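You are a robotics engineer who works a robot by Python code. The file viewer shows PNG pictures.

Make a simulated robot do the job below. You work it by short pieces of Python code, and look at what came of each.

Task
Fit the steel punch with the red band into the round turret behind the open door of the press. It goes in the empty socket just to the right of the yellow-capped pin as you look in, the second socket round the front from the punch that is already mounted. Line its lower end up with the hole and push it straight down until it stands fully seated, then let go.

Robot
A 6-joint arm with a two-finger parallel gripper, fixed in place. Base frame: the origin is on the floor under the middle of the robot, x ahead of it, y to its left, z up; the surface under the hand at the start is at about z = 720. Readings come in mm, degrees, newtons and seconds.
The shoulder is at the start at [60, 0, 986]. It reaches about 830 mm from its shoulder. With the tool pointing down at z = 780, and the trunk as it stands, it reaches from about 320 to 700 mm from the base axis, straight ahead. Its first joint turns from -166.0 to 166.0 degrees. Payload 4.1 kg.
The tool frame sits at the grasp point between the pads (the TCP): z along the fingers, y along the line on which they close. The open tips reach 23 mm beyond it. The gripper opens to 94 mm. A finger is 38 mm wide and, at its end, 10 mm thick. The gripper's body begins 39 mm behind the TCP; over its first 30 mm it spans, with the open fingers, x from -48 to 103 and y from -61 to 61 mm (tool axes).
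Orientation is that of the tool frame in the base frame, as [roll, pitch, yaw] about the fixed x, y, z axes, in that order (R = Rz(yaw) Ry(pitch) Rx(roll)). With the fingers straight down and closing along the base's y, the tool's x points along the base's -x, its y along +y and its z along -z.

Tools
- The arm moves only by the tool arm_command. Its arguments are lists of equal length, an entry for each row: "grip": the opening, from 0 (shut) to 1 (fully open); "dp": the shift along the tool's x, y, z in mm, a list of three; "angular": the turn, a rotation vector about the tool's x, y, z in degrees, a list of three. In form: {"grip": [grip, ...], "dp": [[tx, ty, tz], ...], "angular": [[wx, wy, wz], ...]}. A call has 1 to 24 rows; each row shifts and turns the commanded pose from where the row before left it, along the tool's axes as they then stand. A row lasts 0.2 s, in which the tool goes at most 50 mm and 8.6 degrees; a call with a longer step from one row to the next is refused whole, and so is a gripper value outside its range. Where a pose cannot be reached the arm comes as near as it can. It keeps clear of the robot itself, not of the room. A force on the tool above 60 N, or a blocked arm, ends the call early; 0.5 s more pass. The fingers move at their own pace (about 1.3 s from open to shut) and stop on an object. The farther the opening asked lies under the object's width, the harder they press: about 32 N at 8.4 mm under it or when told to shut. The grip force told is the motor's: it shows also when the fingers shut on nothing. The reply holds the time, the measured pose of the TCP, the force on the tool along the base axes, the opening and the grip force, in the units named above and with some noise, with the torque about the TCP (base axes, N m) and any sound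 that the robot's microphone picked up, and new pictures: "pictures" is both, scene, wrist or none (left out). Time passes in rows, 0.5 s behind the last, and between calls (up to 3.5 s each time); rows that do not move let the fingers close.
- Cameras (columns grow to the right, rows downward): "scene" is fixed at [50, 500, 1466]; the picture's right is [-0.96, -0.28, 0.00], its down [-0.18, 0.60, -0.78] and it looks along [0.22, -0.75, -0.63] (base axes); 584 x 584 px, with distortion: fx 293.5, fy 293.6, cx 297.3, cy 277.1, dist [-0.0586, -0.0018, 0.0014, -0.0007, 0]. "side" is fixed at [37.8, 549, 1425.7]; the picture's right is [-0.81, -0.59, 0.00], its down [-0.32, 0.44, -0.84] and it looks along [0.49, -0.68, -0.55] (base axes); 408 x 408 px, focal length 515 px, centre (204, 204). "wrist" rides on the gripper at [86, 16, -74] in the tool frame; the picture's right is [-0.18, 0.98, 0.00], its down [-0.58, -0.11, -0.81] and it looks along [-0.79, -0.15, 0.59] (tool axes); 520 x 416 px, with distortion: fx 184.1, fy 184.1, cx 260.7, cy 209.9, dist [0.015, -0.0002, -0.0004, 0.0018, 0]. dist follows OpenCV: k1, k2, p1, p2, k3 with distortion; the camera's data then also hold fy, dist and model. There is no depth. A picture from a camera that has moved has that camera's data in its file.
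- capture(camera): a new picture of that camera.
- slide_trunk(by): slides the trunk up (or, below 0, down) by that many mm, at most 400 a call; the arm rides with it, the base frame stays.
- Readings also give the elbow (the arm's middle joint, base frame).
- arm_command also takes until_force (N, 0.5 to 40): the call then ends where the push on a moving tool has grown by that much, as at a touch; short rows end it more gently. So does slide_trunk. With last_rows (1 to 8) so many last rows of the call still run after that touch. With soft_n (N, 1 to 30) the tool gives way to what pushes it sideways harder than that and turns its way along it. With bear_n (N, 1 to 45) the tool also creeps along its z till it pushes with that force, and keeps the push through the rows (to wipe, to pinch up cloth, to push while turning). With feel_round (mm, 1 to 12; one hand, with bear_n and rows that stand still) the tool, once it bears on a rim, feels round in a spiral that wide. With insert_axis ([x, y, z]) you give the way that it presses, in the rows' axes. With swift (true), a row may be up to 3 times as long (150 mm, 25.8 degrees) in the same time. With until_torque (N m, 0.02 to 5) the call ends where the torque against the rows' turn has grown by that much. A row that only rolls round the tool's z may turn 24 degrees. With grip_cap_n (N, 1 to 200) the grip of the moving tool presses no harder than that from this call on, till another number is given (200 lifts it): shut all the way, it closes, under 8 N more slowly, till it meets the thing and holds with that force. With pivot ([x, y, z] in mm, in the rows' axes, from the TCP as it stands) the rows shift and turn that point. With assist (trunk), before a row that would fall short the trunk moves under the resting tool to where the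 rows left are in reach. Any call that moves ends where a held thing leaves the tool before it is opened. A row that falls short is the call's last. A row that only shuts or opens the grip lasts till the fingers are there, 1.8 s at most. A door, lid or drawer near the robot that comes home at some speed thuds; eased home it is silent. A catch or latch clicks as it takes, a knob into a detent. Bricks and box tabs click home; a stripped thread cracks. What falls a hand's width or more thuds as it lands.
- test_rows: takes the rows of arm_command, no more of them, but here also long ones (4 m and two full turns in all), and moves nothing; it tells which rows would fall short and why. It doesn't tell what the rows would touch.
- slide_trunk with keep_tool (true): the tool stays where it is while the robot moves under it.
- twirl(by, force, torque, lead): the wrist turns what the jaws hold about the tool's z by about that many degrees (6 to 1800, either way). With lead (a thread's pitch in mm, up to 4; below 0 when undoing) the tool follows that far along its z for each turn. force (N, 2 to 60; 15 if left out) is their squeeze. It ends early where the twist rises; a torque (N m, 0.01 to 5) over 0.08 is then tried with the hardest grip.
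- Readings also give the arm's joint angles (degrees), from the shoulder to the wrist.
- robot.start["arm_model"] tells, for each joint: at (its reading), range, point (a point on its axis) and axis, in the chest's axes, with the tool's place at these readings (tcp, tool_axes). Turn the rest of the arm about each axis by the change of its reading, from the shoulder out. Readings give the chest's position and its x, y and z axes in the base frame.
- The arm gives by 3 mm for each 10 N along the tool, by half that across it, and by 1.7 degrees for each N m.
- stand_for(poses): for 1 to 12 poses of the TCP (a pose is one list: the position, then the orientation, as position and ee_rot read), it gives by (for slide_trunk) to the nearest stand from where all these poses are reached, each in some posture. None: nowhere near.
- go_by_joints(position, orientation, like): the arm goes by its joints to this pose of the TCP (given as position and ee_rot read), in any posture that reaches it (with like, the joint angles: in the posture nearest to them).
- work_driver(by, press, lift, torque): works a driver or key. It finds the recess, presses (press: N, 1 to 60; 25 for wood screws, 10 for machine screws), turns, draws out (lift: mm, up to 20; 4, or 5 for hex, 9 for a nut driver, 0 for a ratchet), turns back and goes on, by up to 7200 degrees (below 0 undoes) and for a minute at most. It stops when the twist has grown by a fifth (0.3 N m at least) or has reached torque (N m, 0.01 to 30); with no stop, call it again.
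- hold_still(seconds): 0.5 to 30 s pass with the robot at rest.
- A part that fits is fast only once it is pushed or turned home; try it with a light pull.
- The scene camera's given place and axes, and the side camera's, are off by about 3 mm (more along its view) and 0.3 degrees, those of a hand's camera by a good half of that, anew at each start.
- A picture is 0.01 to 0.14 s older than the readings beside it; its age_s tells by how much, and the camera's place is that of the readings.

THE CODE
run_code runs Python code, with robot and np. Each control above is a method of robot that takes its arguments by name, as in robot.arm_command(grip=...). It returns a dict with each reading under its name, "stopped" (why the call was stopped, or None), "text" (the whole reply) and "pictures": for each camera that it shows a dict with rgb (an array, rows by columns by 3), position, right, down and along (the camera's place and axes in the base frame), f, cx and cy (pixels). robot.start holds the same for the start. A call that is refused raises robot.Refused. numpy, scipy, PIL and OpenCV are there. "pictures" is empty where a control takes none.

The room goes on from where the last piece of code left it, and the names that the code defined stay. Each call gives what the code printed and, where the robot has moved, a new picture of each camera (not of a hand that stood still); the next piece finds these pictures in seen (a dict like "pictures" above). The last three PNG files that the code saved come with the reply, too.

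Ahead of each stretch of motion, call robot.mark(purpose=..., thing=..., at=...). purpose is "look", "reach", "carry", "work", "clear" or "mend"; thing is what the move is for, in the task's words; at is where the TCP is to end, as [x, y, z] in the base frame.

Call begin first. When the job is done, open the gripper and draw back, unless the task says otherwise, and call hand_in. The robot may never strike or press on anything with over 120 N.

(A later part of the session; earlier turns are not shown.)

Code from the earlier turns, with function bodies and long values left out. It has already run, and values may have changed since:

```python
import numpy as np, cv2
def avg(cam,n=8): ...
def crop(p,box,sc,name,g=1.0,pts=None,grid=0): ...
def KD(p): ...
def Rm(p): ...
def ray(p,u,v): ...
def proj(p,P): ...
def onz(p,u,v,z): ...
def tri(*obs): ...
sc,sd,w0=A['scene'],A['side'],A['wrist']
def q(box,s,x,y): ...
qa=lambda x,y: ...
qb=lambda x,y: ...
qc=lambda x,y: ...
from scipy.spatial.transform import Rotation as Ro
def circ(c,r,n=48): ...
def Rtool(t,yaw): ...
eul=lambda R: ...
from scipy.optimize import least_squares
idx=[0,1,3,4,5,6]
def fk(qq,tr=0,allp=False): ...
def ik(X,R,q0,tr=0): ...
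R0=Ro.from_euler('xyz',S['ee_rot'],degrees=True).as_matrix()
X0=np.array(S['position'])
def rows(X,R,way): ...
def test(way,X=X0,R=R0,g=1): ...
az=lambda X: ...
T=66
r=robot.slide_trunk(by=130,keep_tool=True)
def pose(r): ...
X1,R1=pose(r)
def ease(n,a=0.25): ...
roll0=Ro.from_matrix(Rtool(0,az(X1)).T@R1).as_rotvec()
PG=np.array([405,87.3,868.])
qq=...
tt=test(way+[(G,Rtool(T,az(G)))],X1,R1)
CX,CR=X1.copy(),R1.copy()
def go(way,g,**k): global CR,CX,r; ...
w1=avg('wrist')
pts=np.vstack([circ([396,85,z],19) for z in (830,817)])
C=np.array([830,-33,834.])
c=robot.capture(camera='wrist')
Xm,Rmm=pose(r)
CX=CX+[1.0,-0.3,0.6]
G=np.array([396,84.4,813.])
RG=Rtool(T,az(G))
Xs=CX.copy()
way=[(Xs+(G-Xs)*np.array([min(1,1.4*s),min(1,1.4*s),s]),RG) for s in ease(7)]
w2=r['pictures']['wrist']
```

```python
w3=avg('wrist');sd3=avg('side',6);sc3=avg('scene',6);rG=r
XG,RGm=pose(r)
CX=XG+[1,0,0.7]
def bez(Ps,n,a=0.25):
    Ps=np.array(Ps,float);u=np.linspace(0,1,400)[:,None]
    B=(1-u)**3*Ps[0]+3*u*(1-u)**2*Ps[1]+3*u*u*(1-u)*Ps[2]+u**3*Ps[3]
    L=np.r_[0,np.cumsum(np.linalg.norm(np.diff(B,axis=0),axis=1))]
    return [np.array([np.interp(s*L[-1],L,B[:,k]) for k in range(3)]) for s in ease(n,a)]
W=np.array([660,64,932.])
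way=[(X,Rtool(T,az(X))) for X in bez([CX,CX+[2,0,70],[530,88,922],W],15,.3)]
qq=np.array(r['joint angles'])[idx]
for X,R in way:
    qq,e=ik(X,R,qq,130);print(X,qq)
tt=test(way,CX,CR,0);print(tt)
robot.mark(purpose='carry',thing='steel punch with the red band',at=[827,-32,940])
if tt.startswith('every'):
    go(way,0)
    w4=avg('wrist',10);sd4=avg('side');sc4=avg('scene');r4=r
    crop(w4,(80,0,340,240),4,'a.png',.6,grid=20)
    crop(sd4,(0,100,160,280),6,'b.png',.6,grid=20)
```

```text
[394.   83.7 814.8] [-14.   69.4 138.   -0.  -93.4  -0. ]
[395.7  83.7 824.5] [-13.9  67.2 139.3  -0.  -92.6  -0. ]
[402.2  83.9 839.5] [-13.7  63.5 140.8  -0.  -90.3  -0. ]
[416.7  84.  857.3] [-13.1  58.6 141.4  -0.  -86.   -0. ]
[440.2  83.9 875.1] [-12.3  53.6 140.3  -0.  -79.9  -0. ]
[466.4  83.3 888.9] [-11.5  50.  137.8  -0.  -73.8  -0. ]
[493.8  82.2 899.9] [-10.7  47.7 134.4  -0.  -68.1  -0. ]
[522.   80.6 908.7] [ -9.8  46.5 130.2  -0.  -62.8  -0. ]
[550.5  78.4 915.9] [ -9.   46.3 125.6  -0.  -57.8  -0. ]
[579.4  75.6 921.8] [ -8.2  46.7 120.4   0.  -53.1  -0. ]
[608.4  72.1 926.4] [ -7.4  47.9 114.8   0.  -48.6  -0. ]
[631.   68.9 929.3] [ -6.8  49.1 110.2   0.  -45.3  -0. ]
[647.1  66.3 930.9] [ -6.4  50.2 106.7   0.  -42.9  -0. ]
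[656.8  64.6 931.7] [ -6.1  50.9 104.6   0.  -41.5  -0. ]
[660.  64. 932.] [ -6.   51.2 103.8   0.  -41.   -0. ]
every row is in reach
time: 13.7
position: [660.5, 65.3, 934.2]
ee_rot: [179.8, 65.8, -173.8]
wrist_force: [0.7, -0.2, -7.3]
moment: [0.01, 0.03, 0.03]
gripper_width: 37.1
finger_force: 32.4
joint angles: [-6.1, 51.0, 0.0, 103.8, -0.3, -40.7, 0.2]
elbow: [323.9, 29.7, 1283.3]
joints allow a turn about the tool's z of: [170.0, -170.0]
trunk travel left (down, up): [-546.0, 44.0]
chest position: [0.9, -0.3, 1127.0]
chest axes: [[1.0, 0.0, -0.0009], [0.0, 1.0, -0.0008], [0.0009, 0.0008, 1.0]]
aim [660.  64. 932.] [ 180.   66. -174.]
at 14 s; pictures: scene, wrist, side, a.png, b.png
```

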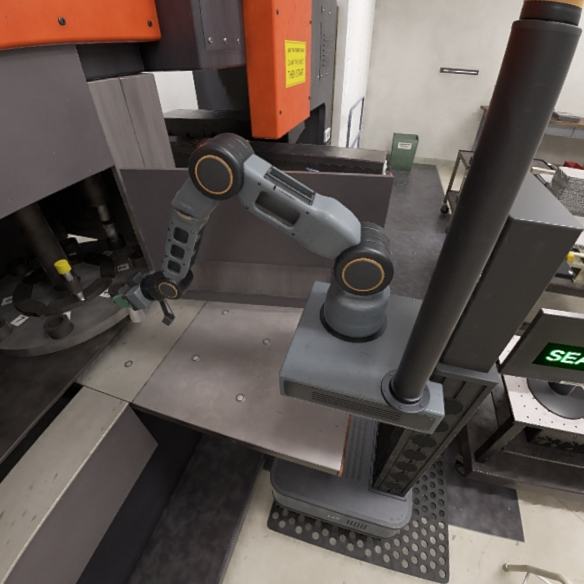

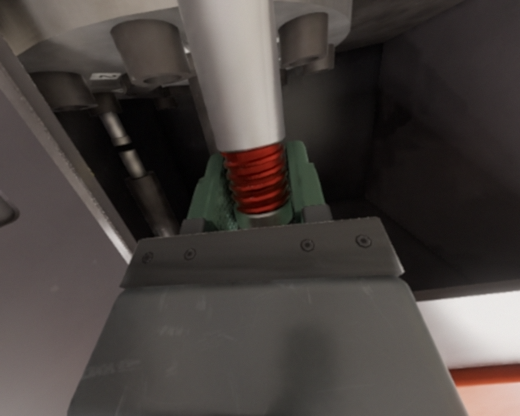

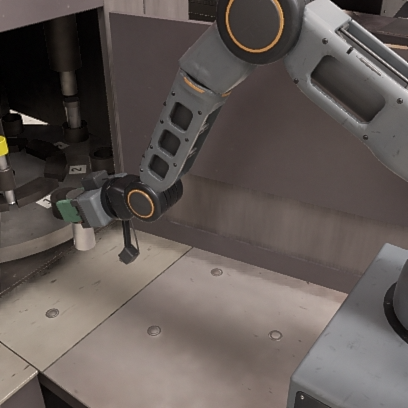

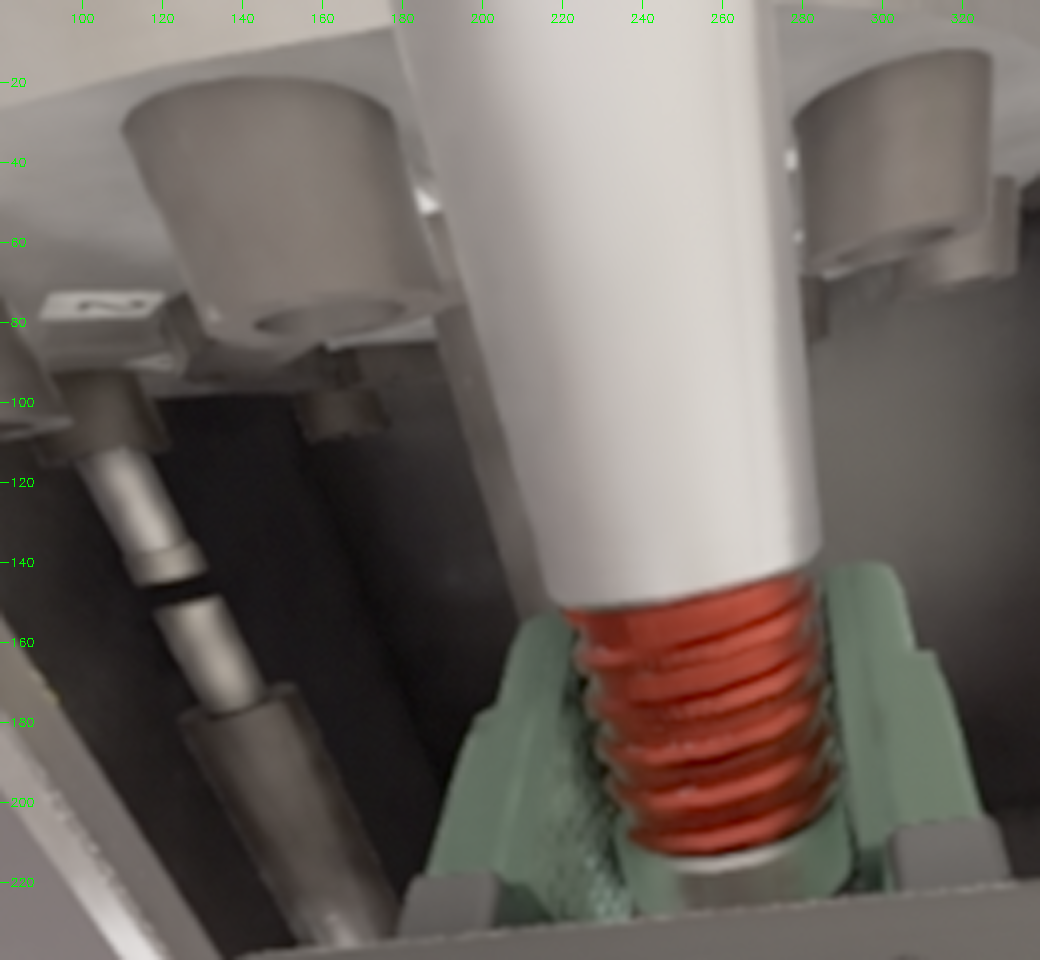

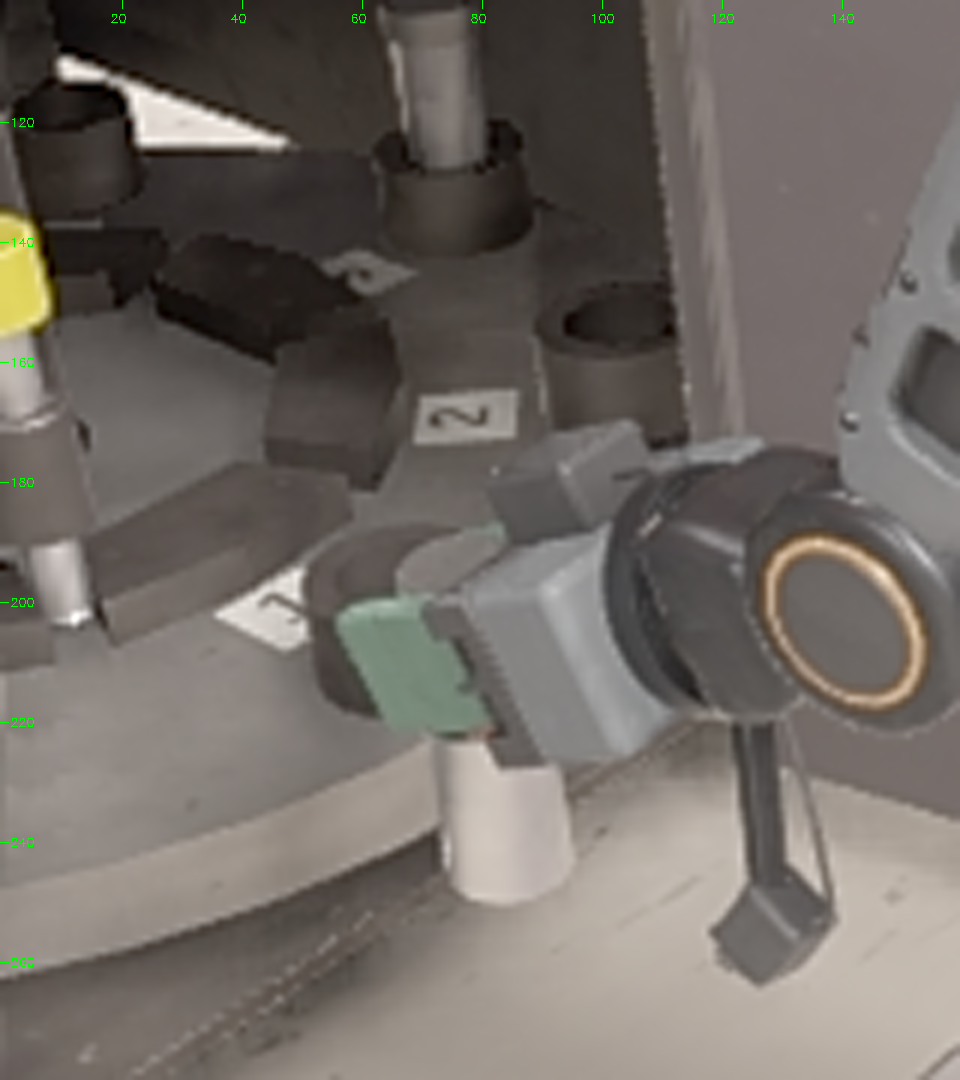

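```python
from scipy.ndimage import map_coordinates,gaussian_filter
V={'w0':(w0,'w'),'w1':(w1,'w'),'w3':(w3,'w'),'w4':(w4,'w'),'sd':(sd,'sd'),'sc':(sc,'sc'),'sd4':(sd4,'sd'),'sc4':(sc4,'sc')}
par={};pri={}
def add(n,v,s): par[n]=np.array(v,float);pri[n]=(np.array(v,float),np.ones(len(v))*s)
add('w',np.zeros(6),np.array([1.5]*3+[.2]*3));add('sd',np.zeros(6),np.array([3,3,5,.3,.3,.3]));add('sc',np.zeros(6),np.array([3,3,5,.3,.3,.3]))
for k in ('w0','w1','w3','w4'): add('e'+k,np.zeros(6),np.array([.6]*3+[.08]*3))
add('S',[827,-32,837],20);add('Sd',[33,21,40],3);add('P',[396,84.4,779],10);add('Pd',[19,36,49,59],np.array([.3,3,3,3]))
for n,v in dict(b1=[684,-50,720],b2=[497,-127,722],b3=[499,69,720]).items(): add(n,v,30)
def cam(k,p):
    im,ty=V[k];e=p[ty]+p.get('e'+k,0);R=Rm(im)
    R2=Ro.from_rotvec(np.radians(e[3:])).as_matrix()@R
    c=dict(im);c.update(position=im['position']+R.T@e[:3],right=R2[0],down=R2[1],along=R2[2]);return c
def arc(c,C,rad,a0,a1,n):
    b=np.arctan2(*(c['position']-C)[[1,0]]);a=b+np.radians(np.linspace(a0,a1,n))
    return C+rad*np.c_[np.cos(a),np.sin(a),0*a]
def sil(c,C,rad,sg,z0,z1,n):
    d=(c['position']-C)[:2];a=np.arctan2(d[1],d[0])+sg*np.arccos(rad/np.linalg.norm(d))
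    return C+np.c_[np.full(n,rad*np.cos(a)),np.full(n,rad*np.sin(a)),np.linspace(z0,z1,n)]
def held(p,k,dz):
    a,b=cam('w3',p),cam(k,p);return b['position']+Rm(b).T@Rm(a)@(p['P']+[0,0,dz]-a['position'])
def curve(c,p,kind,*a):
    Sx=p['S'];ro,ri,H=p['Sd'];rp,h1,h2,h0=p['Pd']
    if kind=='in':return arc(c,Sx,ri,*a)
    if kind=='top':return arc(c,Sx,ro,*a)
    if kind=='bot':return arc(c,Sx-[0,0,H],ro,*a)
    if kind=='sil':return sil(c,Sx,ro,*a)
    if kind=='psil':return sil(c,p['P'],rp,*a)
    if kind=='pb':return arc(c,p['P'],rp,*a)
    if kind=='ph':return arc(c,p['P']+[0,0,h1],rp-1,*a)
    if kind=='pt':return arc(c,p['P']+[0,0,h2],rp-.7,*a)
    if kind=='hb':return arc(c,held(p,a[0],-h0),rp-.7,*a[1:])
    if kind=='hsil':return sil(c,held(p,a[0],-h0),rp,*a[1:])
F=[('w4','in',0,345,24),('w4','bot',-75,75,16),('w4','sil',1,-36,-4,8),('w4','sil',-1,-36,-14,7),
('w0','in',0,330,12),('w0','bot',-70,70,8),('w0','sil',1,-34,-4,4),('w0','sil',-1,-34,-4,4),('w0','top',100,150,3),('w0','top',210,260,3),
('w1','bot',-50,50,6),('w1','top',-10,50,5),('w1','sil',1,-30,-5,5),('w1','sil',-1,-36,-18,4),
('w3','top',-20,50,5),('w3','sil',1,-25,-6,4),
('sd','in',0,340,18),('sd','top',110,250,10),('sd','bot',-70,30,8),('sd','sil',-1,-34,-4,5),
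('sc','in',0,330,10),('sc','top',110,250,6),('sc','bot',-70,50,6),('sc','sil',-1,-34,-4,3),
('w1','psil',-1,39,46,4),('w1','psil',1,42,46,3),('w1','pt',-40,40,6),
('w3','psil',1,-40,-4,8),('w3','psil',-1,-35,-4,8),('w3','pb',-50,50,6),
('sd','psil',1,-35,-4,6),('sd','psil',-1,-35,-4,6),('sd','pt',120,240,7),
('sd4','hb','w4',-60,60,8),('sd4','hsil','w4',1,5,20,4),('sd4','hsil','w4',-1,5,30,5),('sc4','hb','w4',-60,60,5),('sc4','hsil','w4',1,5,20,2),('sc4','hsil','w4',-1,5,25,3)]
PT=[('sc','b1',qa(837,937)[1:]),('sd','b1',qb(626,1293)[1:]),('w0','b1',qc(497,143)[1:]),('w1','b1',(123.7,52.2)),
('sc','b2',(225.2,311.7)),('sd','b2',(216.3,271.8)),('w0','b2',(215,73)),('sc','b3',(195.2,357.5)),('sd','b3',(153.5,330.3)),('w0','b3',(326,46.5))]
def detect(p,rng):
    E=[]
    for f in F:
        c=cam(f[0],p);uv=proj(c,curve(c,p,*f[1:]));tg=np.gradient(uv,axis=0);n=np.c_[tg[:,1],-tg[:,0]];n/=np.linalg.norm(n,axis=1)[:,None]
        I=gaussian_filter(np.asarray(c['rgb'],float)[...,1],.5);s=np.arange(-rng,rng+.01,.1)
        Q=uv[:,None]+s[None,:,None]*n[:,None];pr=map_coordinates(I,[Q[...,1],Q[...,0]],order=3);g=np.abs(np.gradient(pr,axis=1))*10
        j=g.argmax(1);ok=(j>0)&(j<len(s)-1)&(g.max(1)>1.5)
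        E.append((uv+s[j][:,None]*n,n,ok))
    return E
def solve(E):
    keys=list(par);sz=np.cumsum([0]+[len(par[k]) for k in keys])
    un=lambda x:{k:x[sz[i]:sz[i+1]] for i,k in enumerate(keys)}
    def res(x):
        p=un(x);cs={k:cam(k,p) for k in V};o=[]
        for f,(e,n,ok) in zip(F,E):
            c=cs[f[0]];d=((proj(c,curve(c,p,*f[1:]))-e)*n).sum(1)*ok/.5;o.append(d/(1+(d/1.5)**2)**.3)
        for k,n,uv in PT:o.append((proj(cs[k],p[n])[0]-uv)/.5)
        for k in keys:o.append((p[k]-pri[k][0])/pri[k][1])
        return np.concatenate(o)
    s=least_squares(res,np.concatenate([par[k] for k in keys]),max_nfev=12)
    par.update(un(s.x));return un(np.sqrt(np.diag(np.linalg.inv(s.jac.T@s.jac)))),s.cost
for rng in (3,2,1.5,1.2):
    E=detect(par,rng);sdv,cost=solve(E);print(cost,par['S'],par['Sd'])
np.set_printoptions(precision=2)
for k in par:print(k,par[k],sdv[k])
X4,R4=pose(r4);B4=held(par,'w4',-par['Pd'][3]);print('tip',B4,'tcp',X4,'axis',(held(par,'w4',41)-B4))
def show(k,box,s,name,g=.6):
    c=cam(k,par);crop(c,box,s,name,g,pts=np.vstack([proj(c,curve(c,par,*f[1:])) for f in F if f[0]==k]+[proj(c,circ(par['S'],par['Sd'][0]))]))
show('w4',(100,10,200,100),10,'a.png');show('w0',(260,190,310,235),16,'b.png');show('sd',(40,175,100,230),14,'c.png')
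```

```text
139.76303823643823 [824.9 -31.1 840.1] [33.4 21.3 40.4]
42.76764643904868 [824.3 -30.6 840. ] [33.4 21.4 40.2]
29.670830862242873 [824.2 -30.5 840.2] [33.3 21.4 40.1]
26.316786627642543 [824.1 -30.5 840.1] [33.3 21.4 40.1]
w [ 0.08  1.61 -2.06  0.1  -0.11  0.03] [1.33 1.1  1.   0.13 0.14 0.12]
sd [ 0.2  -0.32 -1.16  0.08  0.06 -0.  ] [2.28 2.33 2.66 0.14 0.13 0.14]
sc [ 0.98  0.41  3.03  0.05 -0.08 -0.16] [2.41 2.51 3.41 0.17 0.15 0.18]
ew0 [ 0.28  0.38 -0.02  0.06 -0.04 -0.01] [0.54 0.58 0.58 0.08 0.07 0.08]
ew1 [0.34 0.06 0.31 0.04 0.   0.03] [0.41 0.5  0.47 0.07 0.06 0.07]
ew3 [-0.27 -0.17 -0.21 -0.06 -0.04 -0.04] [0.41 0.5  0.49 0.07 0.07 0.08]
ew4 [-0.33 -0.01 -0.42 -0.01  0.06  0.03] [0.52 0.52 0.54 0.07 0.07 0.08]
S [824.08 -30.51 840.14] [1.44 1.83 1.37]
Sd [33.32 21.35 40.15] [0.2  0.22 0.26]
P [396.07  84.79 779.8 ] [1.09 1.4  1.21]
Pd [19.04 36.   49.42 59.88] [0.13 3.   0.62 0.72]
b1 [684.02 -50.12 720.41] [1.79 1.89 1.55]
b2 [ 498.1  -128.67  722.19] [1.68 2.45 2.87]
b3 [498.61  70.24 720.35] [1.47 1.79 1.88]
tip [661.33  66.   842.54] tcp [660.5  65.3 934.2] axis [  0.46  -0.43 100.88]
at 14 s; pictures: a.png, b.png, c.png
```

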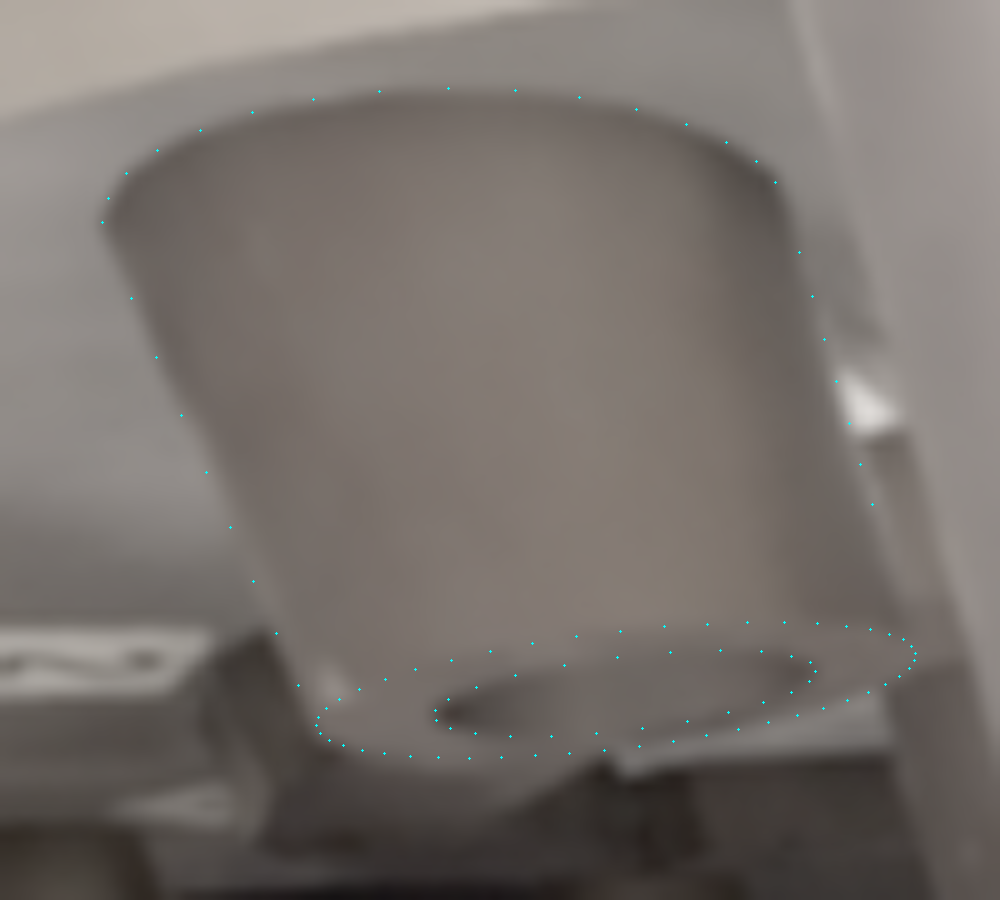

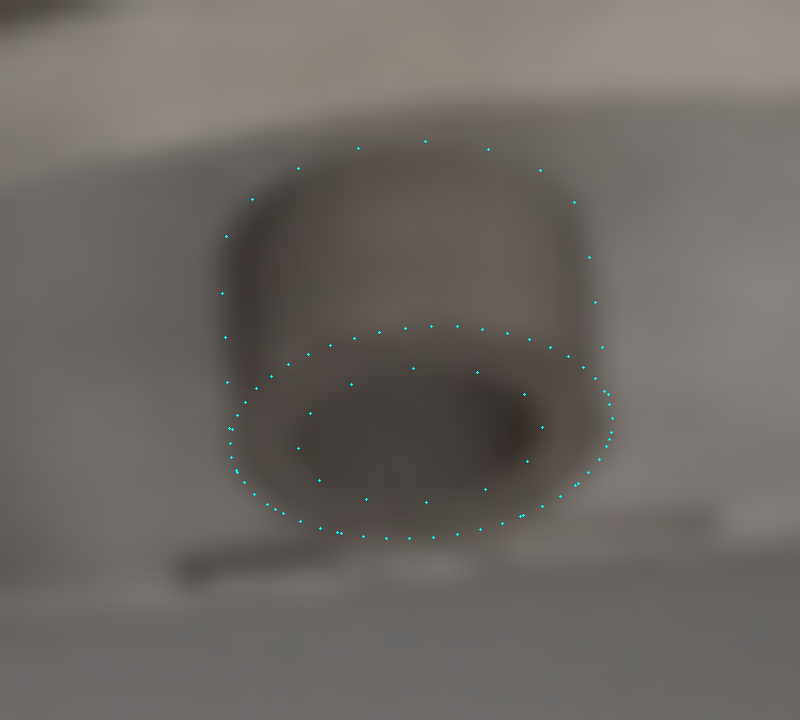

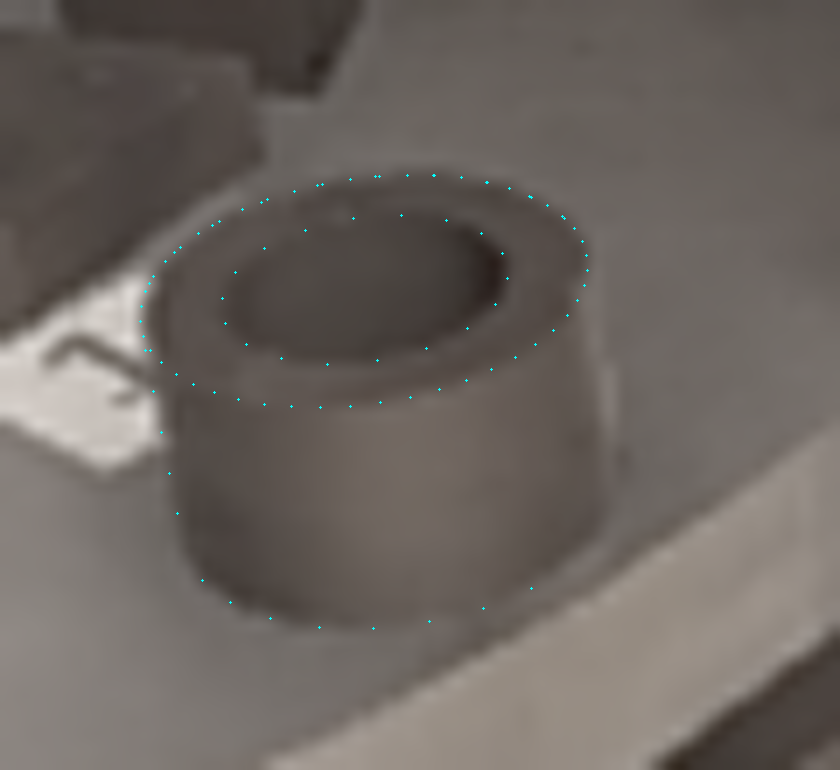

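```python
camT=R0.T@(w0['position']-X0);camR=R0.T@Rm(w0).T
def tcp_of(w):
    R=Rm(w).T@camR.T;return w['position']-R@camT,R
for w,rr in ((w3,rG),(w4,r4)): x,R=tcp_of(w);print(x,eul(R),rr['position'],rr['ee_rot'])
Xc,Rc=tcp_of(w4);tipT=Rc.T@(B4-Xc);print('tip in tool',tipT)
RS=Rtool(T,az(par['S']));H=par['S']+[0,0,11]-RS@tipT;print(H)
CX=Xc.copy()
way=[(X,Rtool(T,az(X))) for X in bez([CX,CX+[70,-22,18],H+[-18,12,28],H],12,.3)]
for X,R in way: print(X+R@tipT)
tt=test(way+[(H-[0,0,60],RS)],CX,CR,0);print(tt)
robot.mark(purpose='carry',thing='steel punch with the red band',at=H.tolist())
def look(n):
    V['w'+n]=(avg('wrist',10),'w');V['sd'+n]=(avg('side'),'sd');V['sc'+n]=(avg('scene'),'sc')
    b=held(par,'w'+n,-par['Pd'][3]);print('tip',b,'minus socket',b-par['S'],'axis',held(par,'w'+n,40)-b,'tcp',tcp_of(V['w'+n][0])[0])
    pts=np.vstack([circ(b,19),circ(par['S'],21.3)])
    c=cam('sd'+n,par);crop(c,(30,130,110,225),11,'a.png',.6,pts=proj(c,pts))
    c=cam('sc'+n,par);crop(c,(85,245,145,310),14,'b.png',.6,pts=proj(c,pts));return b
if tt.startswith('every'):
    go(way,0);B5=look('5')
```

```text
[395.43  85.28 813.22] [-179.56   66.3  -165.44] [392.8, 83.7, 810.8] [-179.6, 66.1, -165.5]
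[661.49  66.49 935.76] [ 179.75   66.03 -173.86] [660.5, 65.3, 934.2] [179.8, 65.8, -173.8]
tip in tool [85.27 -0.64 37.67]
[824.37 -29.88 944.36]
[664.27  64.86 843.31]
[673.13  61.75 845.57]
[687.66  55.85 849.23]
[707.55  46.4  854.01]
[727.54  35.51 858.38]
[747.15  23.67 861.99]
[766.43  11.05 864.54]
[785.42  -2.2  865.46]
[803.53 -15.45 863.61]
[815.86 -24.62 858.93]
[822.3  -29.29 853.53]
[824.08 -30.51 851.14]
every row is in reach
time: 16.5
position: [824.6, -32.4, 941.6]
ee_rot: [-179.9, 65.8, 177.8]
wrist_force: [0.2, -0.3, -7.4]
moment: [-0.02, 0.02, -0.03]
gripper_width: 37.1
finger_force: 32.0
joint angles: [2.6, 73.2, 0.0, 52.8, -1.4, -11.9, 1.2]
elbow: [366.7, -11.9, 1172.3]
joints allow a turn about the tool's z of: [170.0, -170.0]
trunk travel left (down, up): [-546.0, 44.0]
chest position: [1.4, -0.8, 1127.0]
chest axes: [[1.0, 0.0, -0.0013], [0.0, 1.0, -0.0004], [0.0013, 0.0004, 1.0]]
aim [824.37 -29.88 944.36] [180.    66.   177.71]
tip [826.22 -32.61 849.64] minus socket [ 2.14 -2.1   9.5 ] axis [ 0.41 -0.25 99.88] tcp [826.08 -32.3  942.54]
at 16 s; pictures: scene, wrist, side, a.png, b.png
```

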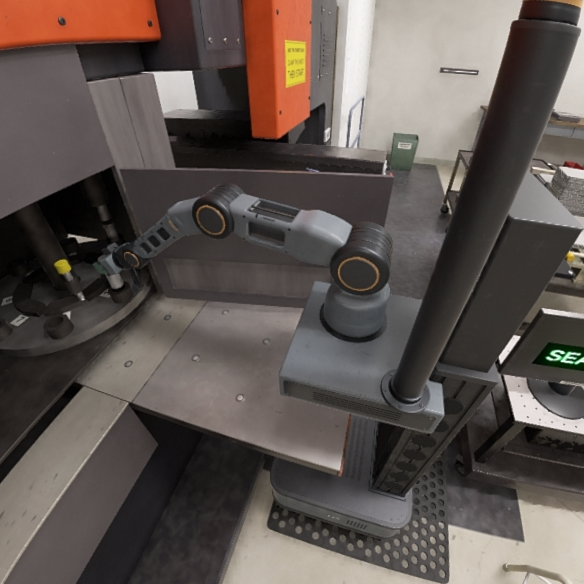

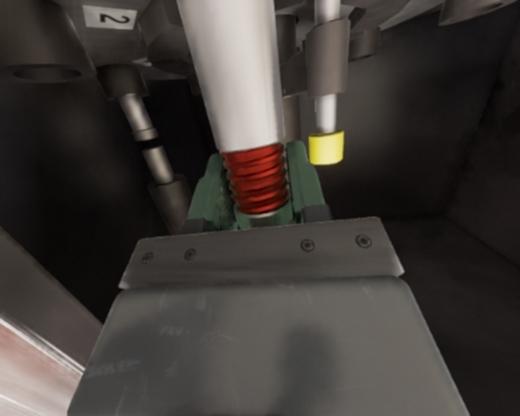

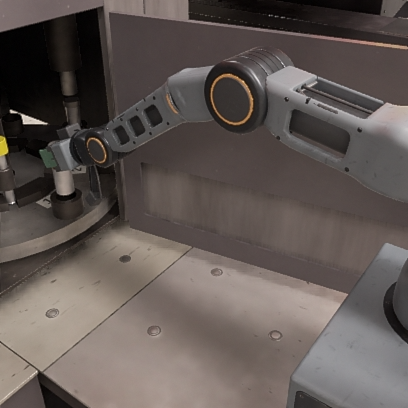

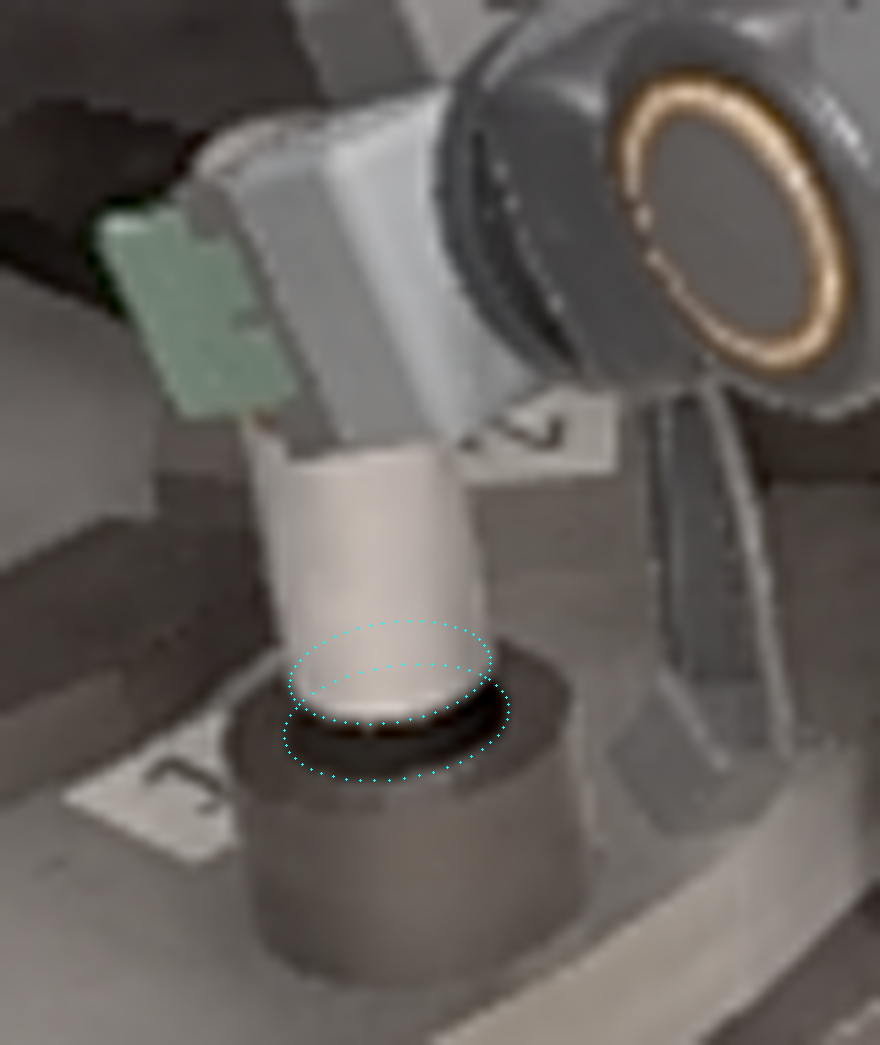

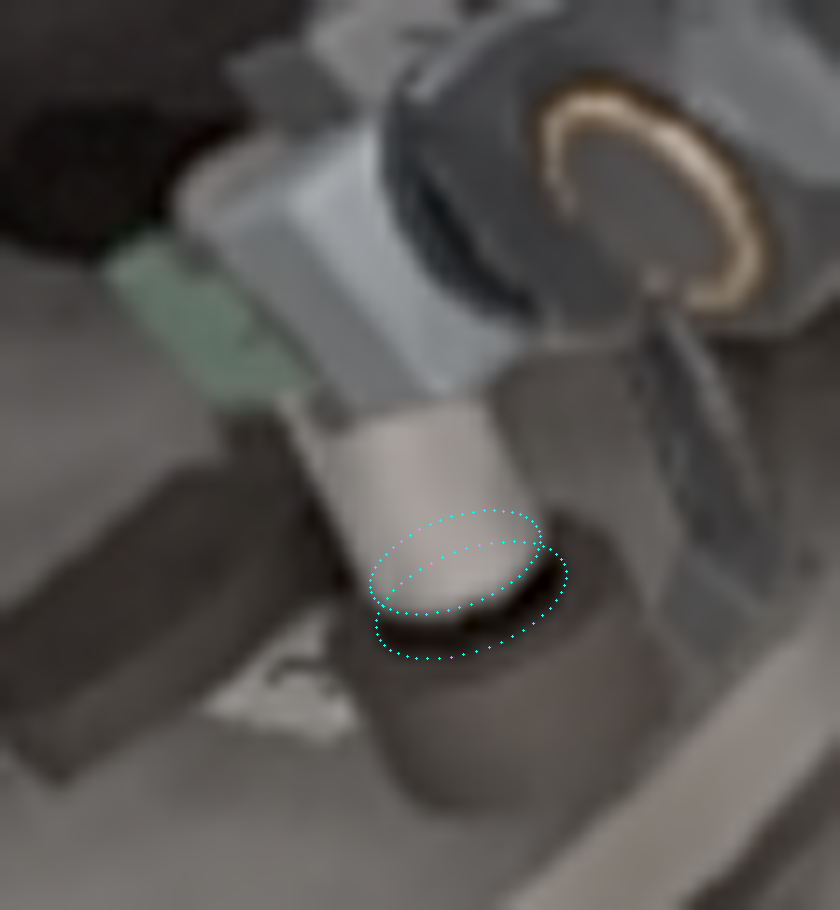

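```python
add('ew5',np.zeros(6),np.array([.6]*3+[.08]*3))
F+=[('sd5','hb','w5',-65,65,9),('sd5','hsil','w5',1,5,30,5),('sd5','hsil','w5',-1,5,35,5),('sc5','hb','w5',-60,60,5),('sc5','hsil','w5',1,5,30,3),('sc5','hsil','w5',-1,5,30,3)]
for rng in (1.8,1.2):
    E=detect(par,rng);sdv,cost=solve(E)
B5=held(par,'w5',-par['Pd'][3]);d=par['S']-B5;print(par['S'],par['Pd'],'to go',d)
assert np.linalg.norm(d[:2])<5
Xh=CX.copy();dxy=np.r_[d[:2],0]
way=[(Xh+dxy*a-[0,0,z],RS) for a,z in [(.5,1.5),(1,3.5),(1,6),(1,9),(1,12),(1,16),(1,20),(1,25),(1,30),(1,34),(1,38),(1,41),(1,44),(1,46),(1,48),(1,50),(1,52),(1,54)]]
robot.mark(purpose='work',thing='steel punch into the empty socket right of the yellow-capped pin',at=[822.5,-30.4,892])
go(way,0,until_force=10)
B6=look('6')
```

```text
[824.13 -30.25 839.93] [19.02 36.   49.44 59.87] to go [-1.92  2.5  -9.77]
time: 20.6
position: [822.1, -30.1, 895.7]
ee_rot: [-179.8, 65.9, 177.9]
wrist_force: [0.9, -0.8, -1.6]
moment: [-0.04, -0.01, 0.03]
gripper_width: 36.9
finger_force: 31.8
joint angles: [2.2, 79.6, 0.0, 48.8, 0.5, -14.2, -0.5]
elbow: [373.2, -11.1, 1140.0]
joints allow a turn about the tool's z of: [170.0, -170.0]
trunk travel left (down, up): [-546.0, 44.0]
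chest position: [0.7, -0.7, 1126.9]
chest axes: [[1.0, -0.0001, -0.0007], [0.0001, 1.0, -0.0004], [0.0007, 0.0004, 1.0]]
stopped in row 18: the force on the tool changed by as much as was asked; the commanded pose now lies on the row's line, as far along as the tool got
aim [822.45 -27.37 890.36] [180.    66.   177.67]
tip [822.53 -28.09 804.48] minus socket [ -1.61   2.16 -35.45] axis [ 0.36 -0.08 99.87] tcp [822.44 -27.65 897.43]
at 21 s; pictures: scene, wrist, side, a.png, b.png
```

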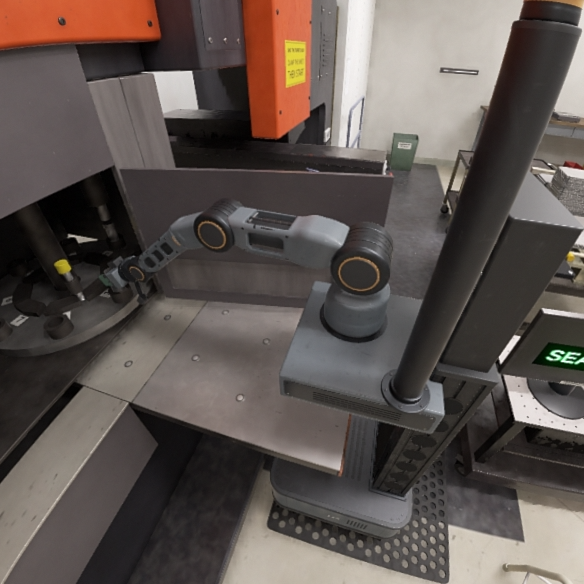

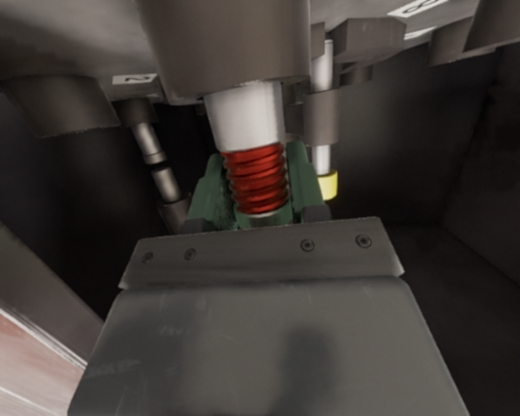

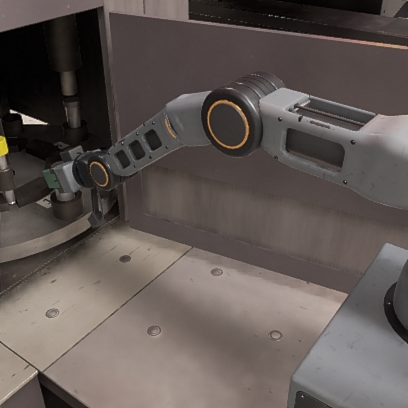

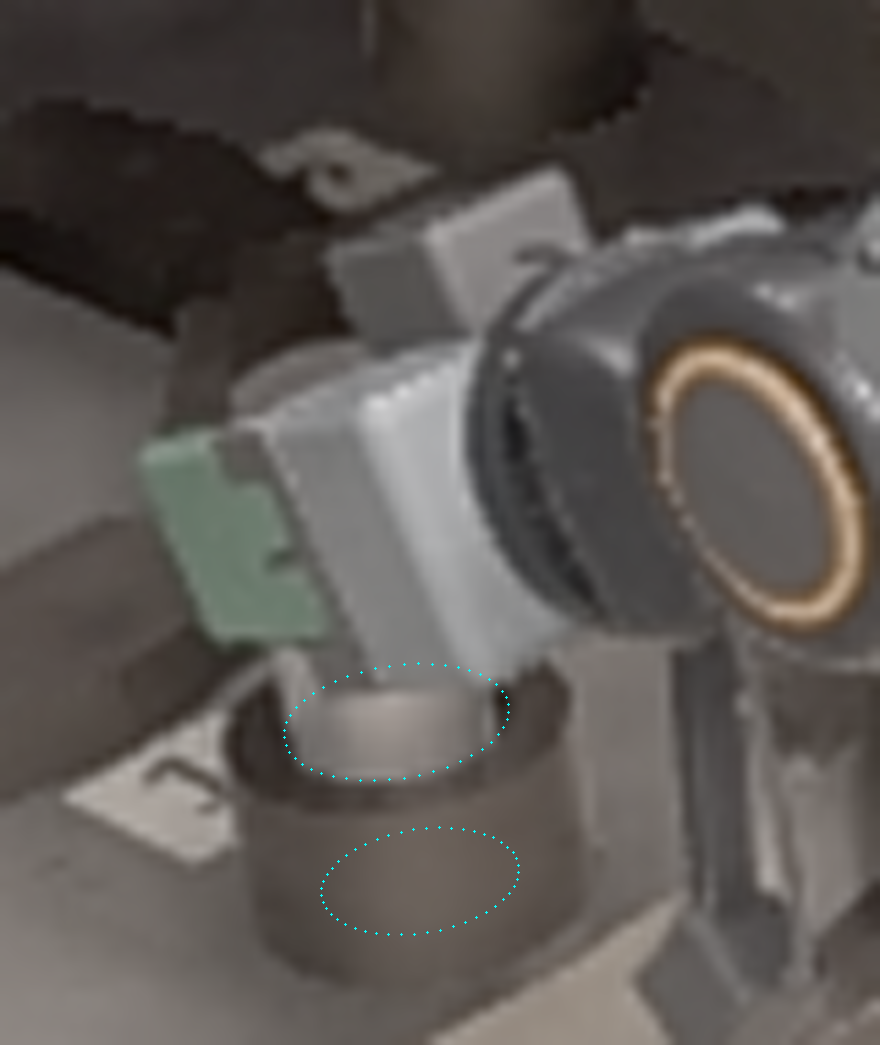

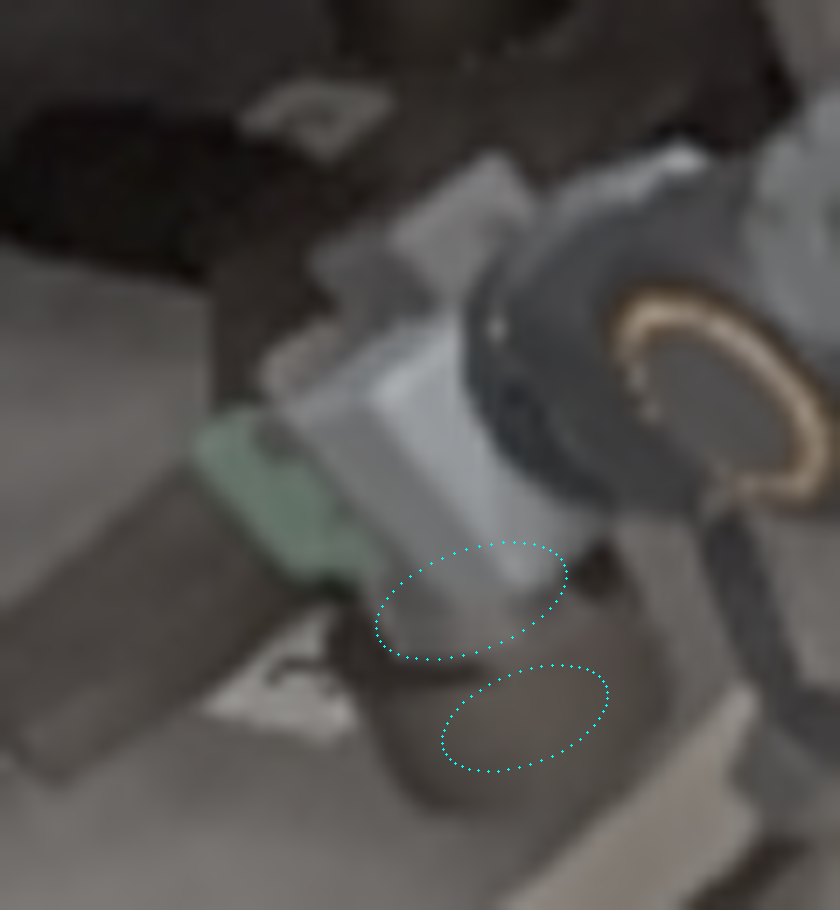

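```python
c=cam('w6',par);Pb=held(par,'w6',0)
crop(c,(120,0,340,230),5,'c.png',.6,pts=proj(c,np.vstack([circ(par['S'],33.3),circ(Pb,19),sil(c,par['S'],33.3,1,-30,0,10),sil(c,par['S'],33.3,-1,-30,0,10)])))
Xs,Rs=CX.copy(),CR.copy()
robot.mark(purpose='work',thing='press the steel punch fully home in its socket',at=(Xs-[0,0,4]).tolist())
go([(Xs-[0,0,z],Rs) for z in np.arange(1,15)],0,until_force=28)
B7=look('7')
```

```text
time: 23.6
position: [821.8, -30.0, 895.5]
ee_rot: [-179.8, 67.0, 178.1]
wrist_force: [0.2, 0.2, 18.7]
moment: [-0.06, 0.02, 0.06]
gripper_width: 36.9
finger_force: 31.7
joint angles: [2.3, 80.5, 0.0, 47.7, -0.6, -15.1, 0.5]
elbow: [373.1, -9.5, 1133.3]
joints allow a turn about the tool's z of: [170.0, -170.0]
trunk travel left (down, up): [-546.0, 44.0]
chest position: [-1.9, 1.2, 1126.5]
chest axes: [[1.0, -0.0001, 0.0018], [0.0001, 1.0, -0.0006], [-0.0018, 0.0006, 1.0]]
aim [822.1 -30.1 881.7] [-179.8   65.9  177.9]
tip [822.61 -27.85 803.33] minus socket [ -1.52   2.4  -36.6 ] axis [-1.51 -0.06 99.86] tcp [820.78 -27.4  896.26]
at 24 s; pictures: scene, wrist, side, c.png, a.png, b.png
```

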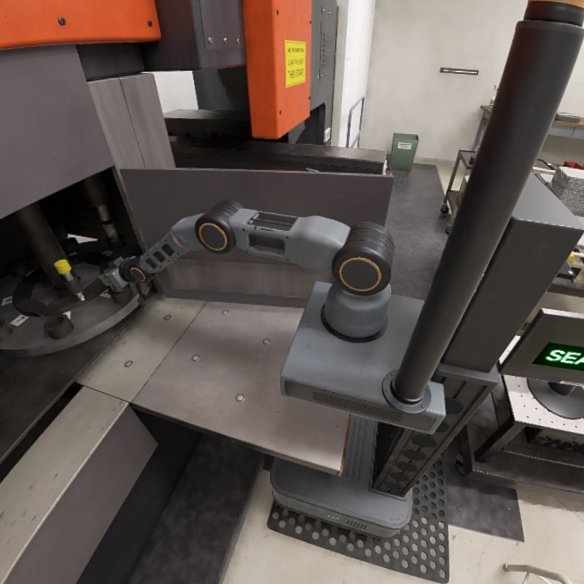

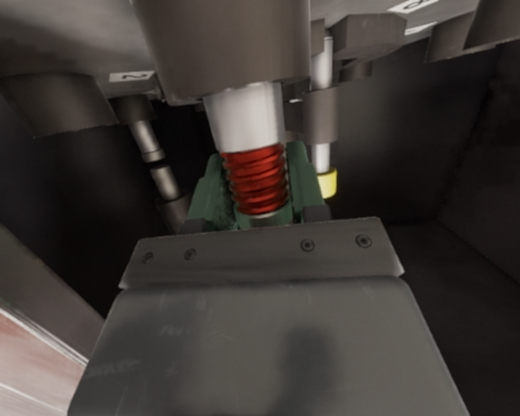

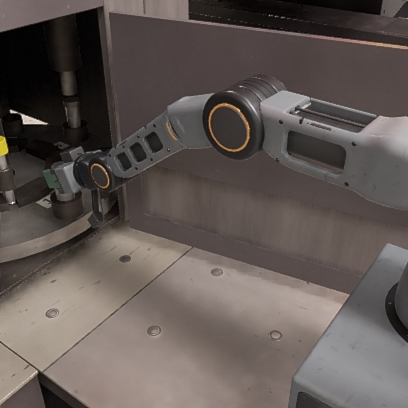

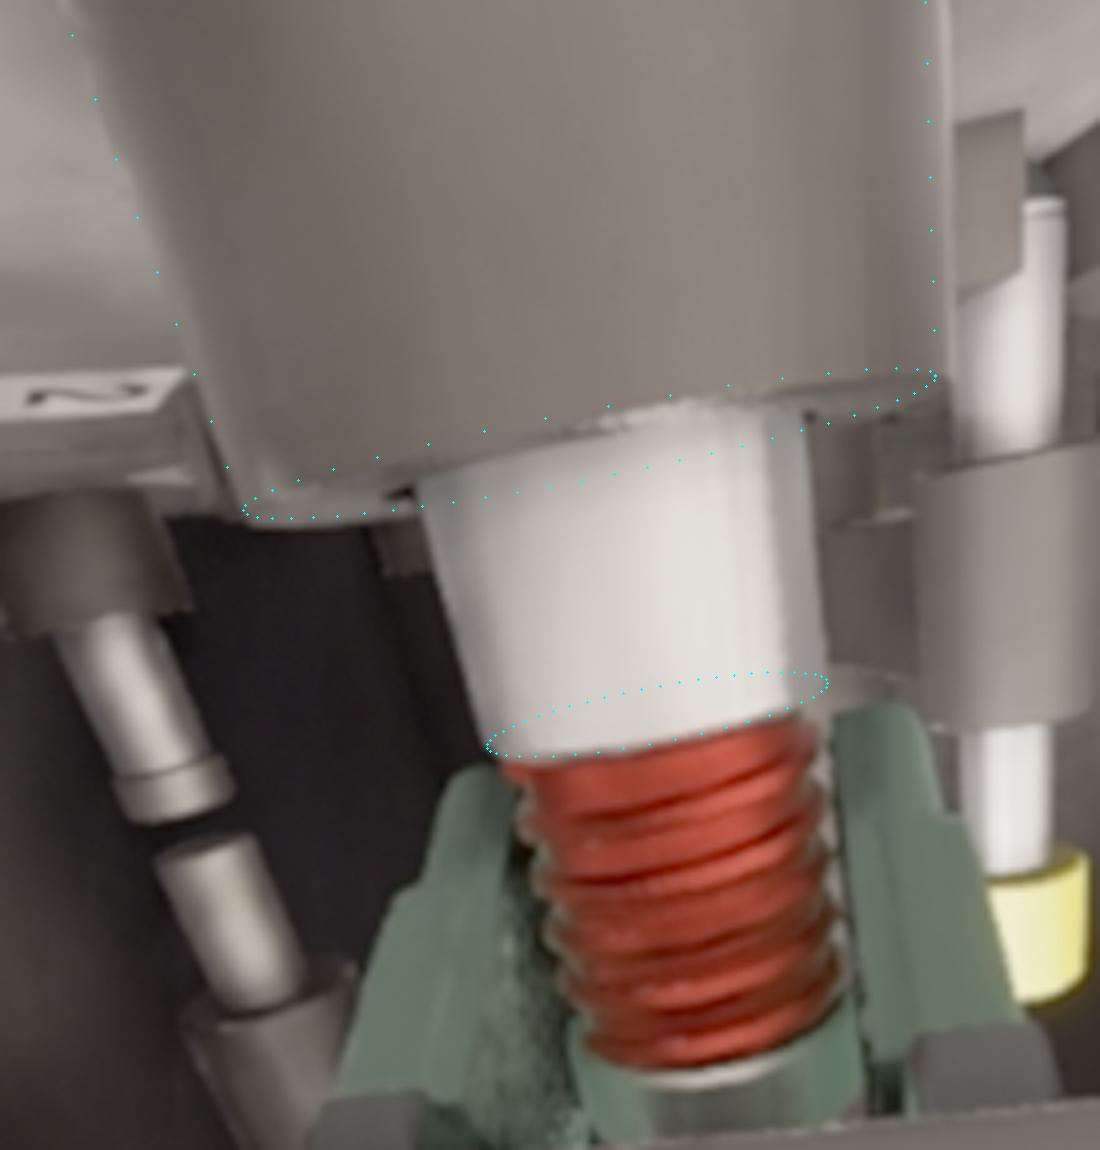

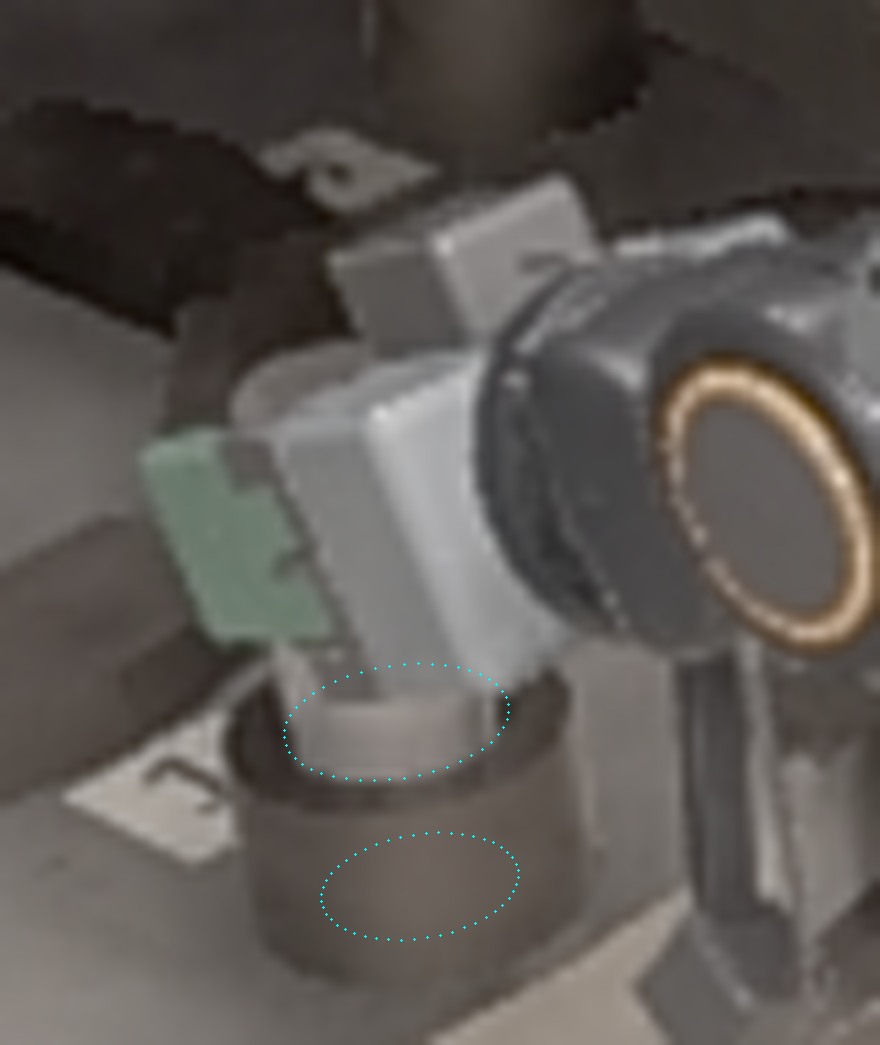

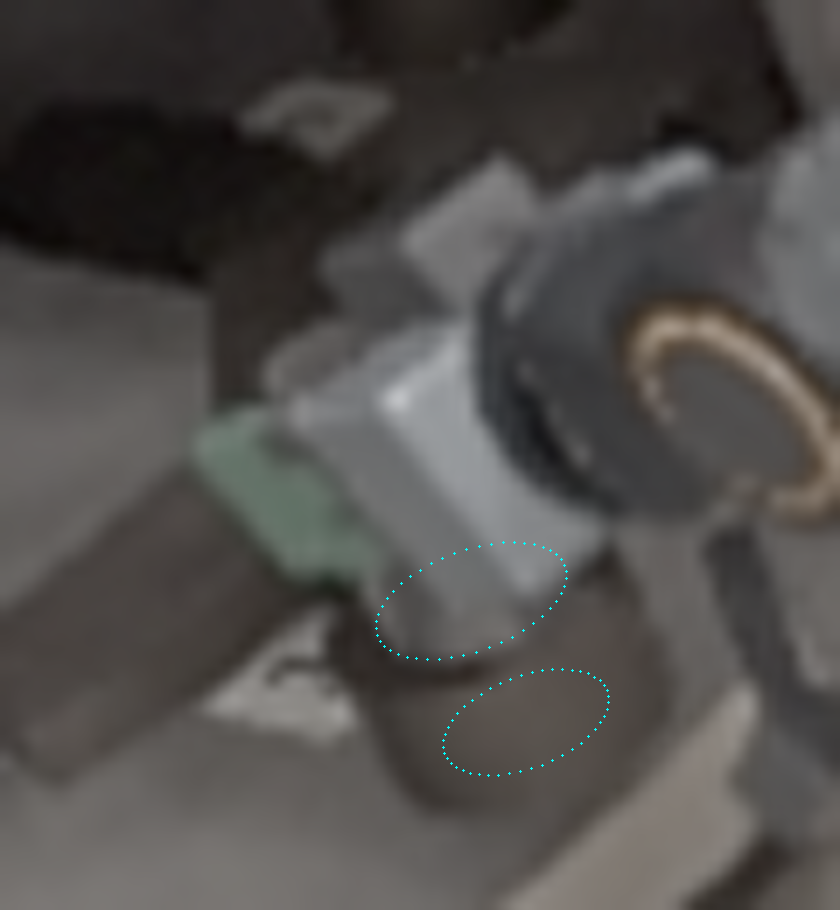

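```python
add('ew6',np.zeros(6),np.array([1.2]*3+[.15]*3))
add('Q',held(par,'w6',0),5)
_curve=curve
def curve(c,p,kind,*a):
    if kind=='qsil':return sil(c,p['Q'],p['Pd'][0],*a)
    if kind=='qb':return arc(c,p['Q'],p['Pd'][0],*a)
    return _curve(c,p,kind,*a)
F+=[('w6','top',-30,30,8),('w6','top',105,125,3),('w6','top',235,255,3),('w6','sil',1,-18,-2,6),('w6','sil',-1,-22,-2,6),('w6','qsil',1,-18,-3,5),('w6','qsil',-1,-18,-3,5),('w6','qb',-50,50,7)]
for rng in (4.5,2,1.2):
    E=detect(par,rng);E0=detect(par,1.2);E=E0[:-8]+E[-8:];sdv,cost=solve(E)
print('S',par['S'],par['Sd'],'Pd',par['Pd'],'P',par['P'],'Q-S',par['Q']-par['S'],'ew6',par['ew6'])
print('depth',par['Pd'][3]-(par['Q']-par['S'])[2],'top z',par['Q'][2]+par['Pd'][2])
c6=cam('w6',par);cs=cam('sd',par)
M3=onz(cs,*qb(373,624)[1:],par['S'][2]);print(M3)
ztop=par['Q'][2]+par['Pd'][2]
pts=np.vstack([circ(M3,33.3,24),circ([M3[0],M3[1],ztop],21,16),circ(M3-[0,0,40],33.3,24)])
crop(c6,(110,85,190,185),10,'a.png',.5,pts=proj(c6,pts));crop(cs,(50,85,100,150),14,'b.png',.5,pts=proj(cs,pts))
show('w6',(120,0,340,230),5,'c.png')
```

```text
S [823.39 -29.5  840.21] [33.28 21.28 39.93] Pd [19.   36.   49.42 59.99] P [396.1   85.02 779.73] Q-S [-0.33  1.25 23.38] ew6 [-0.27 -0.7   0.42 -0.03  0.04 -0.05]
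depth 36.60566371109861 top z 913.0103803938702
[1082.37 -287.46  840.21]
at 24 s; pictures: a.png, b.png, c.png
```

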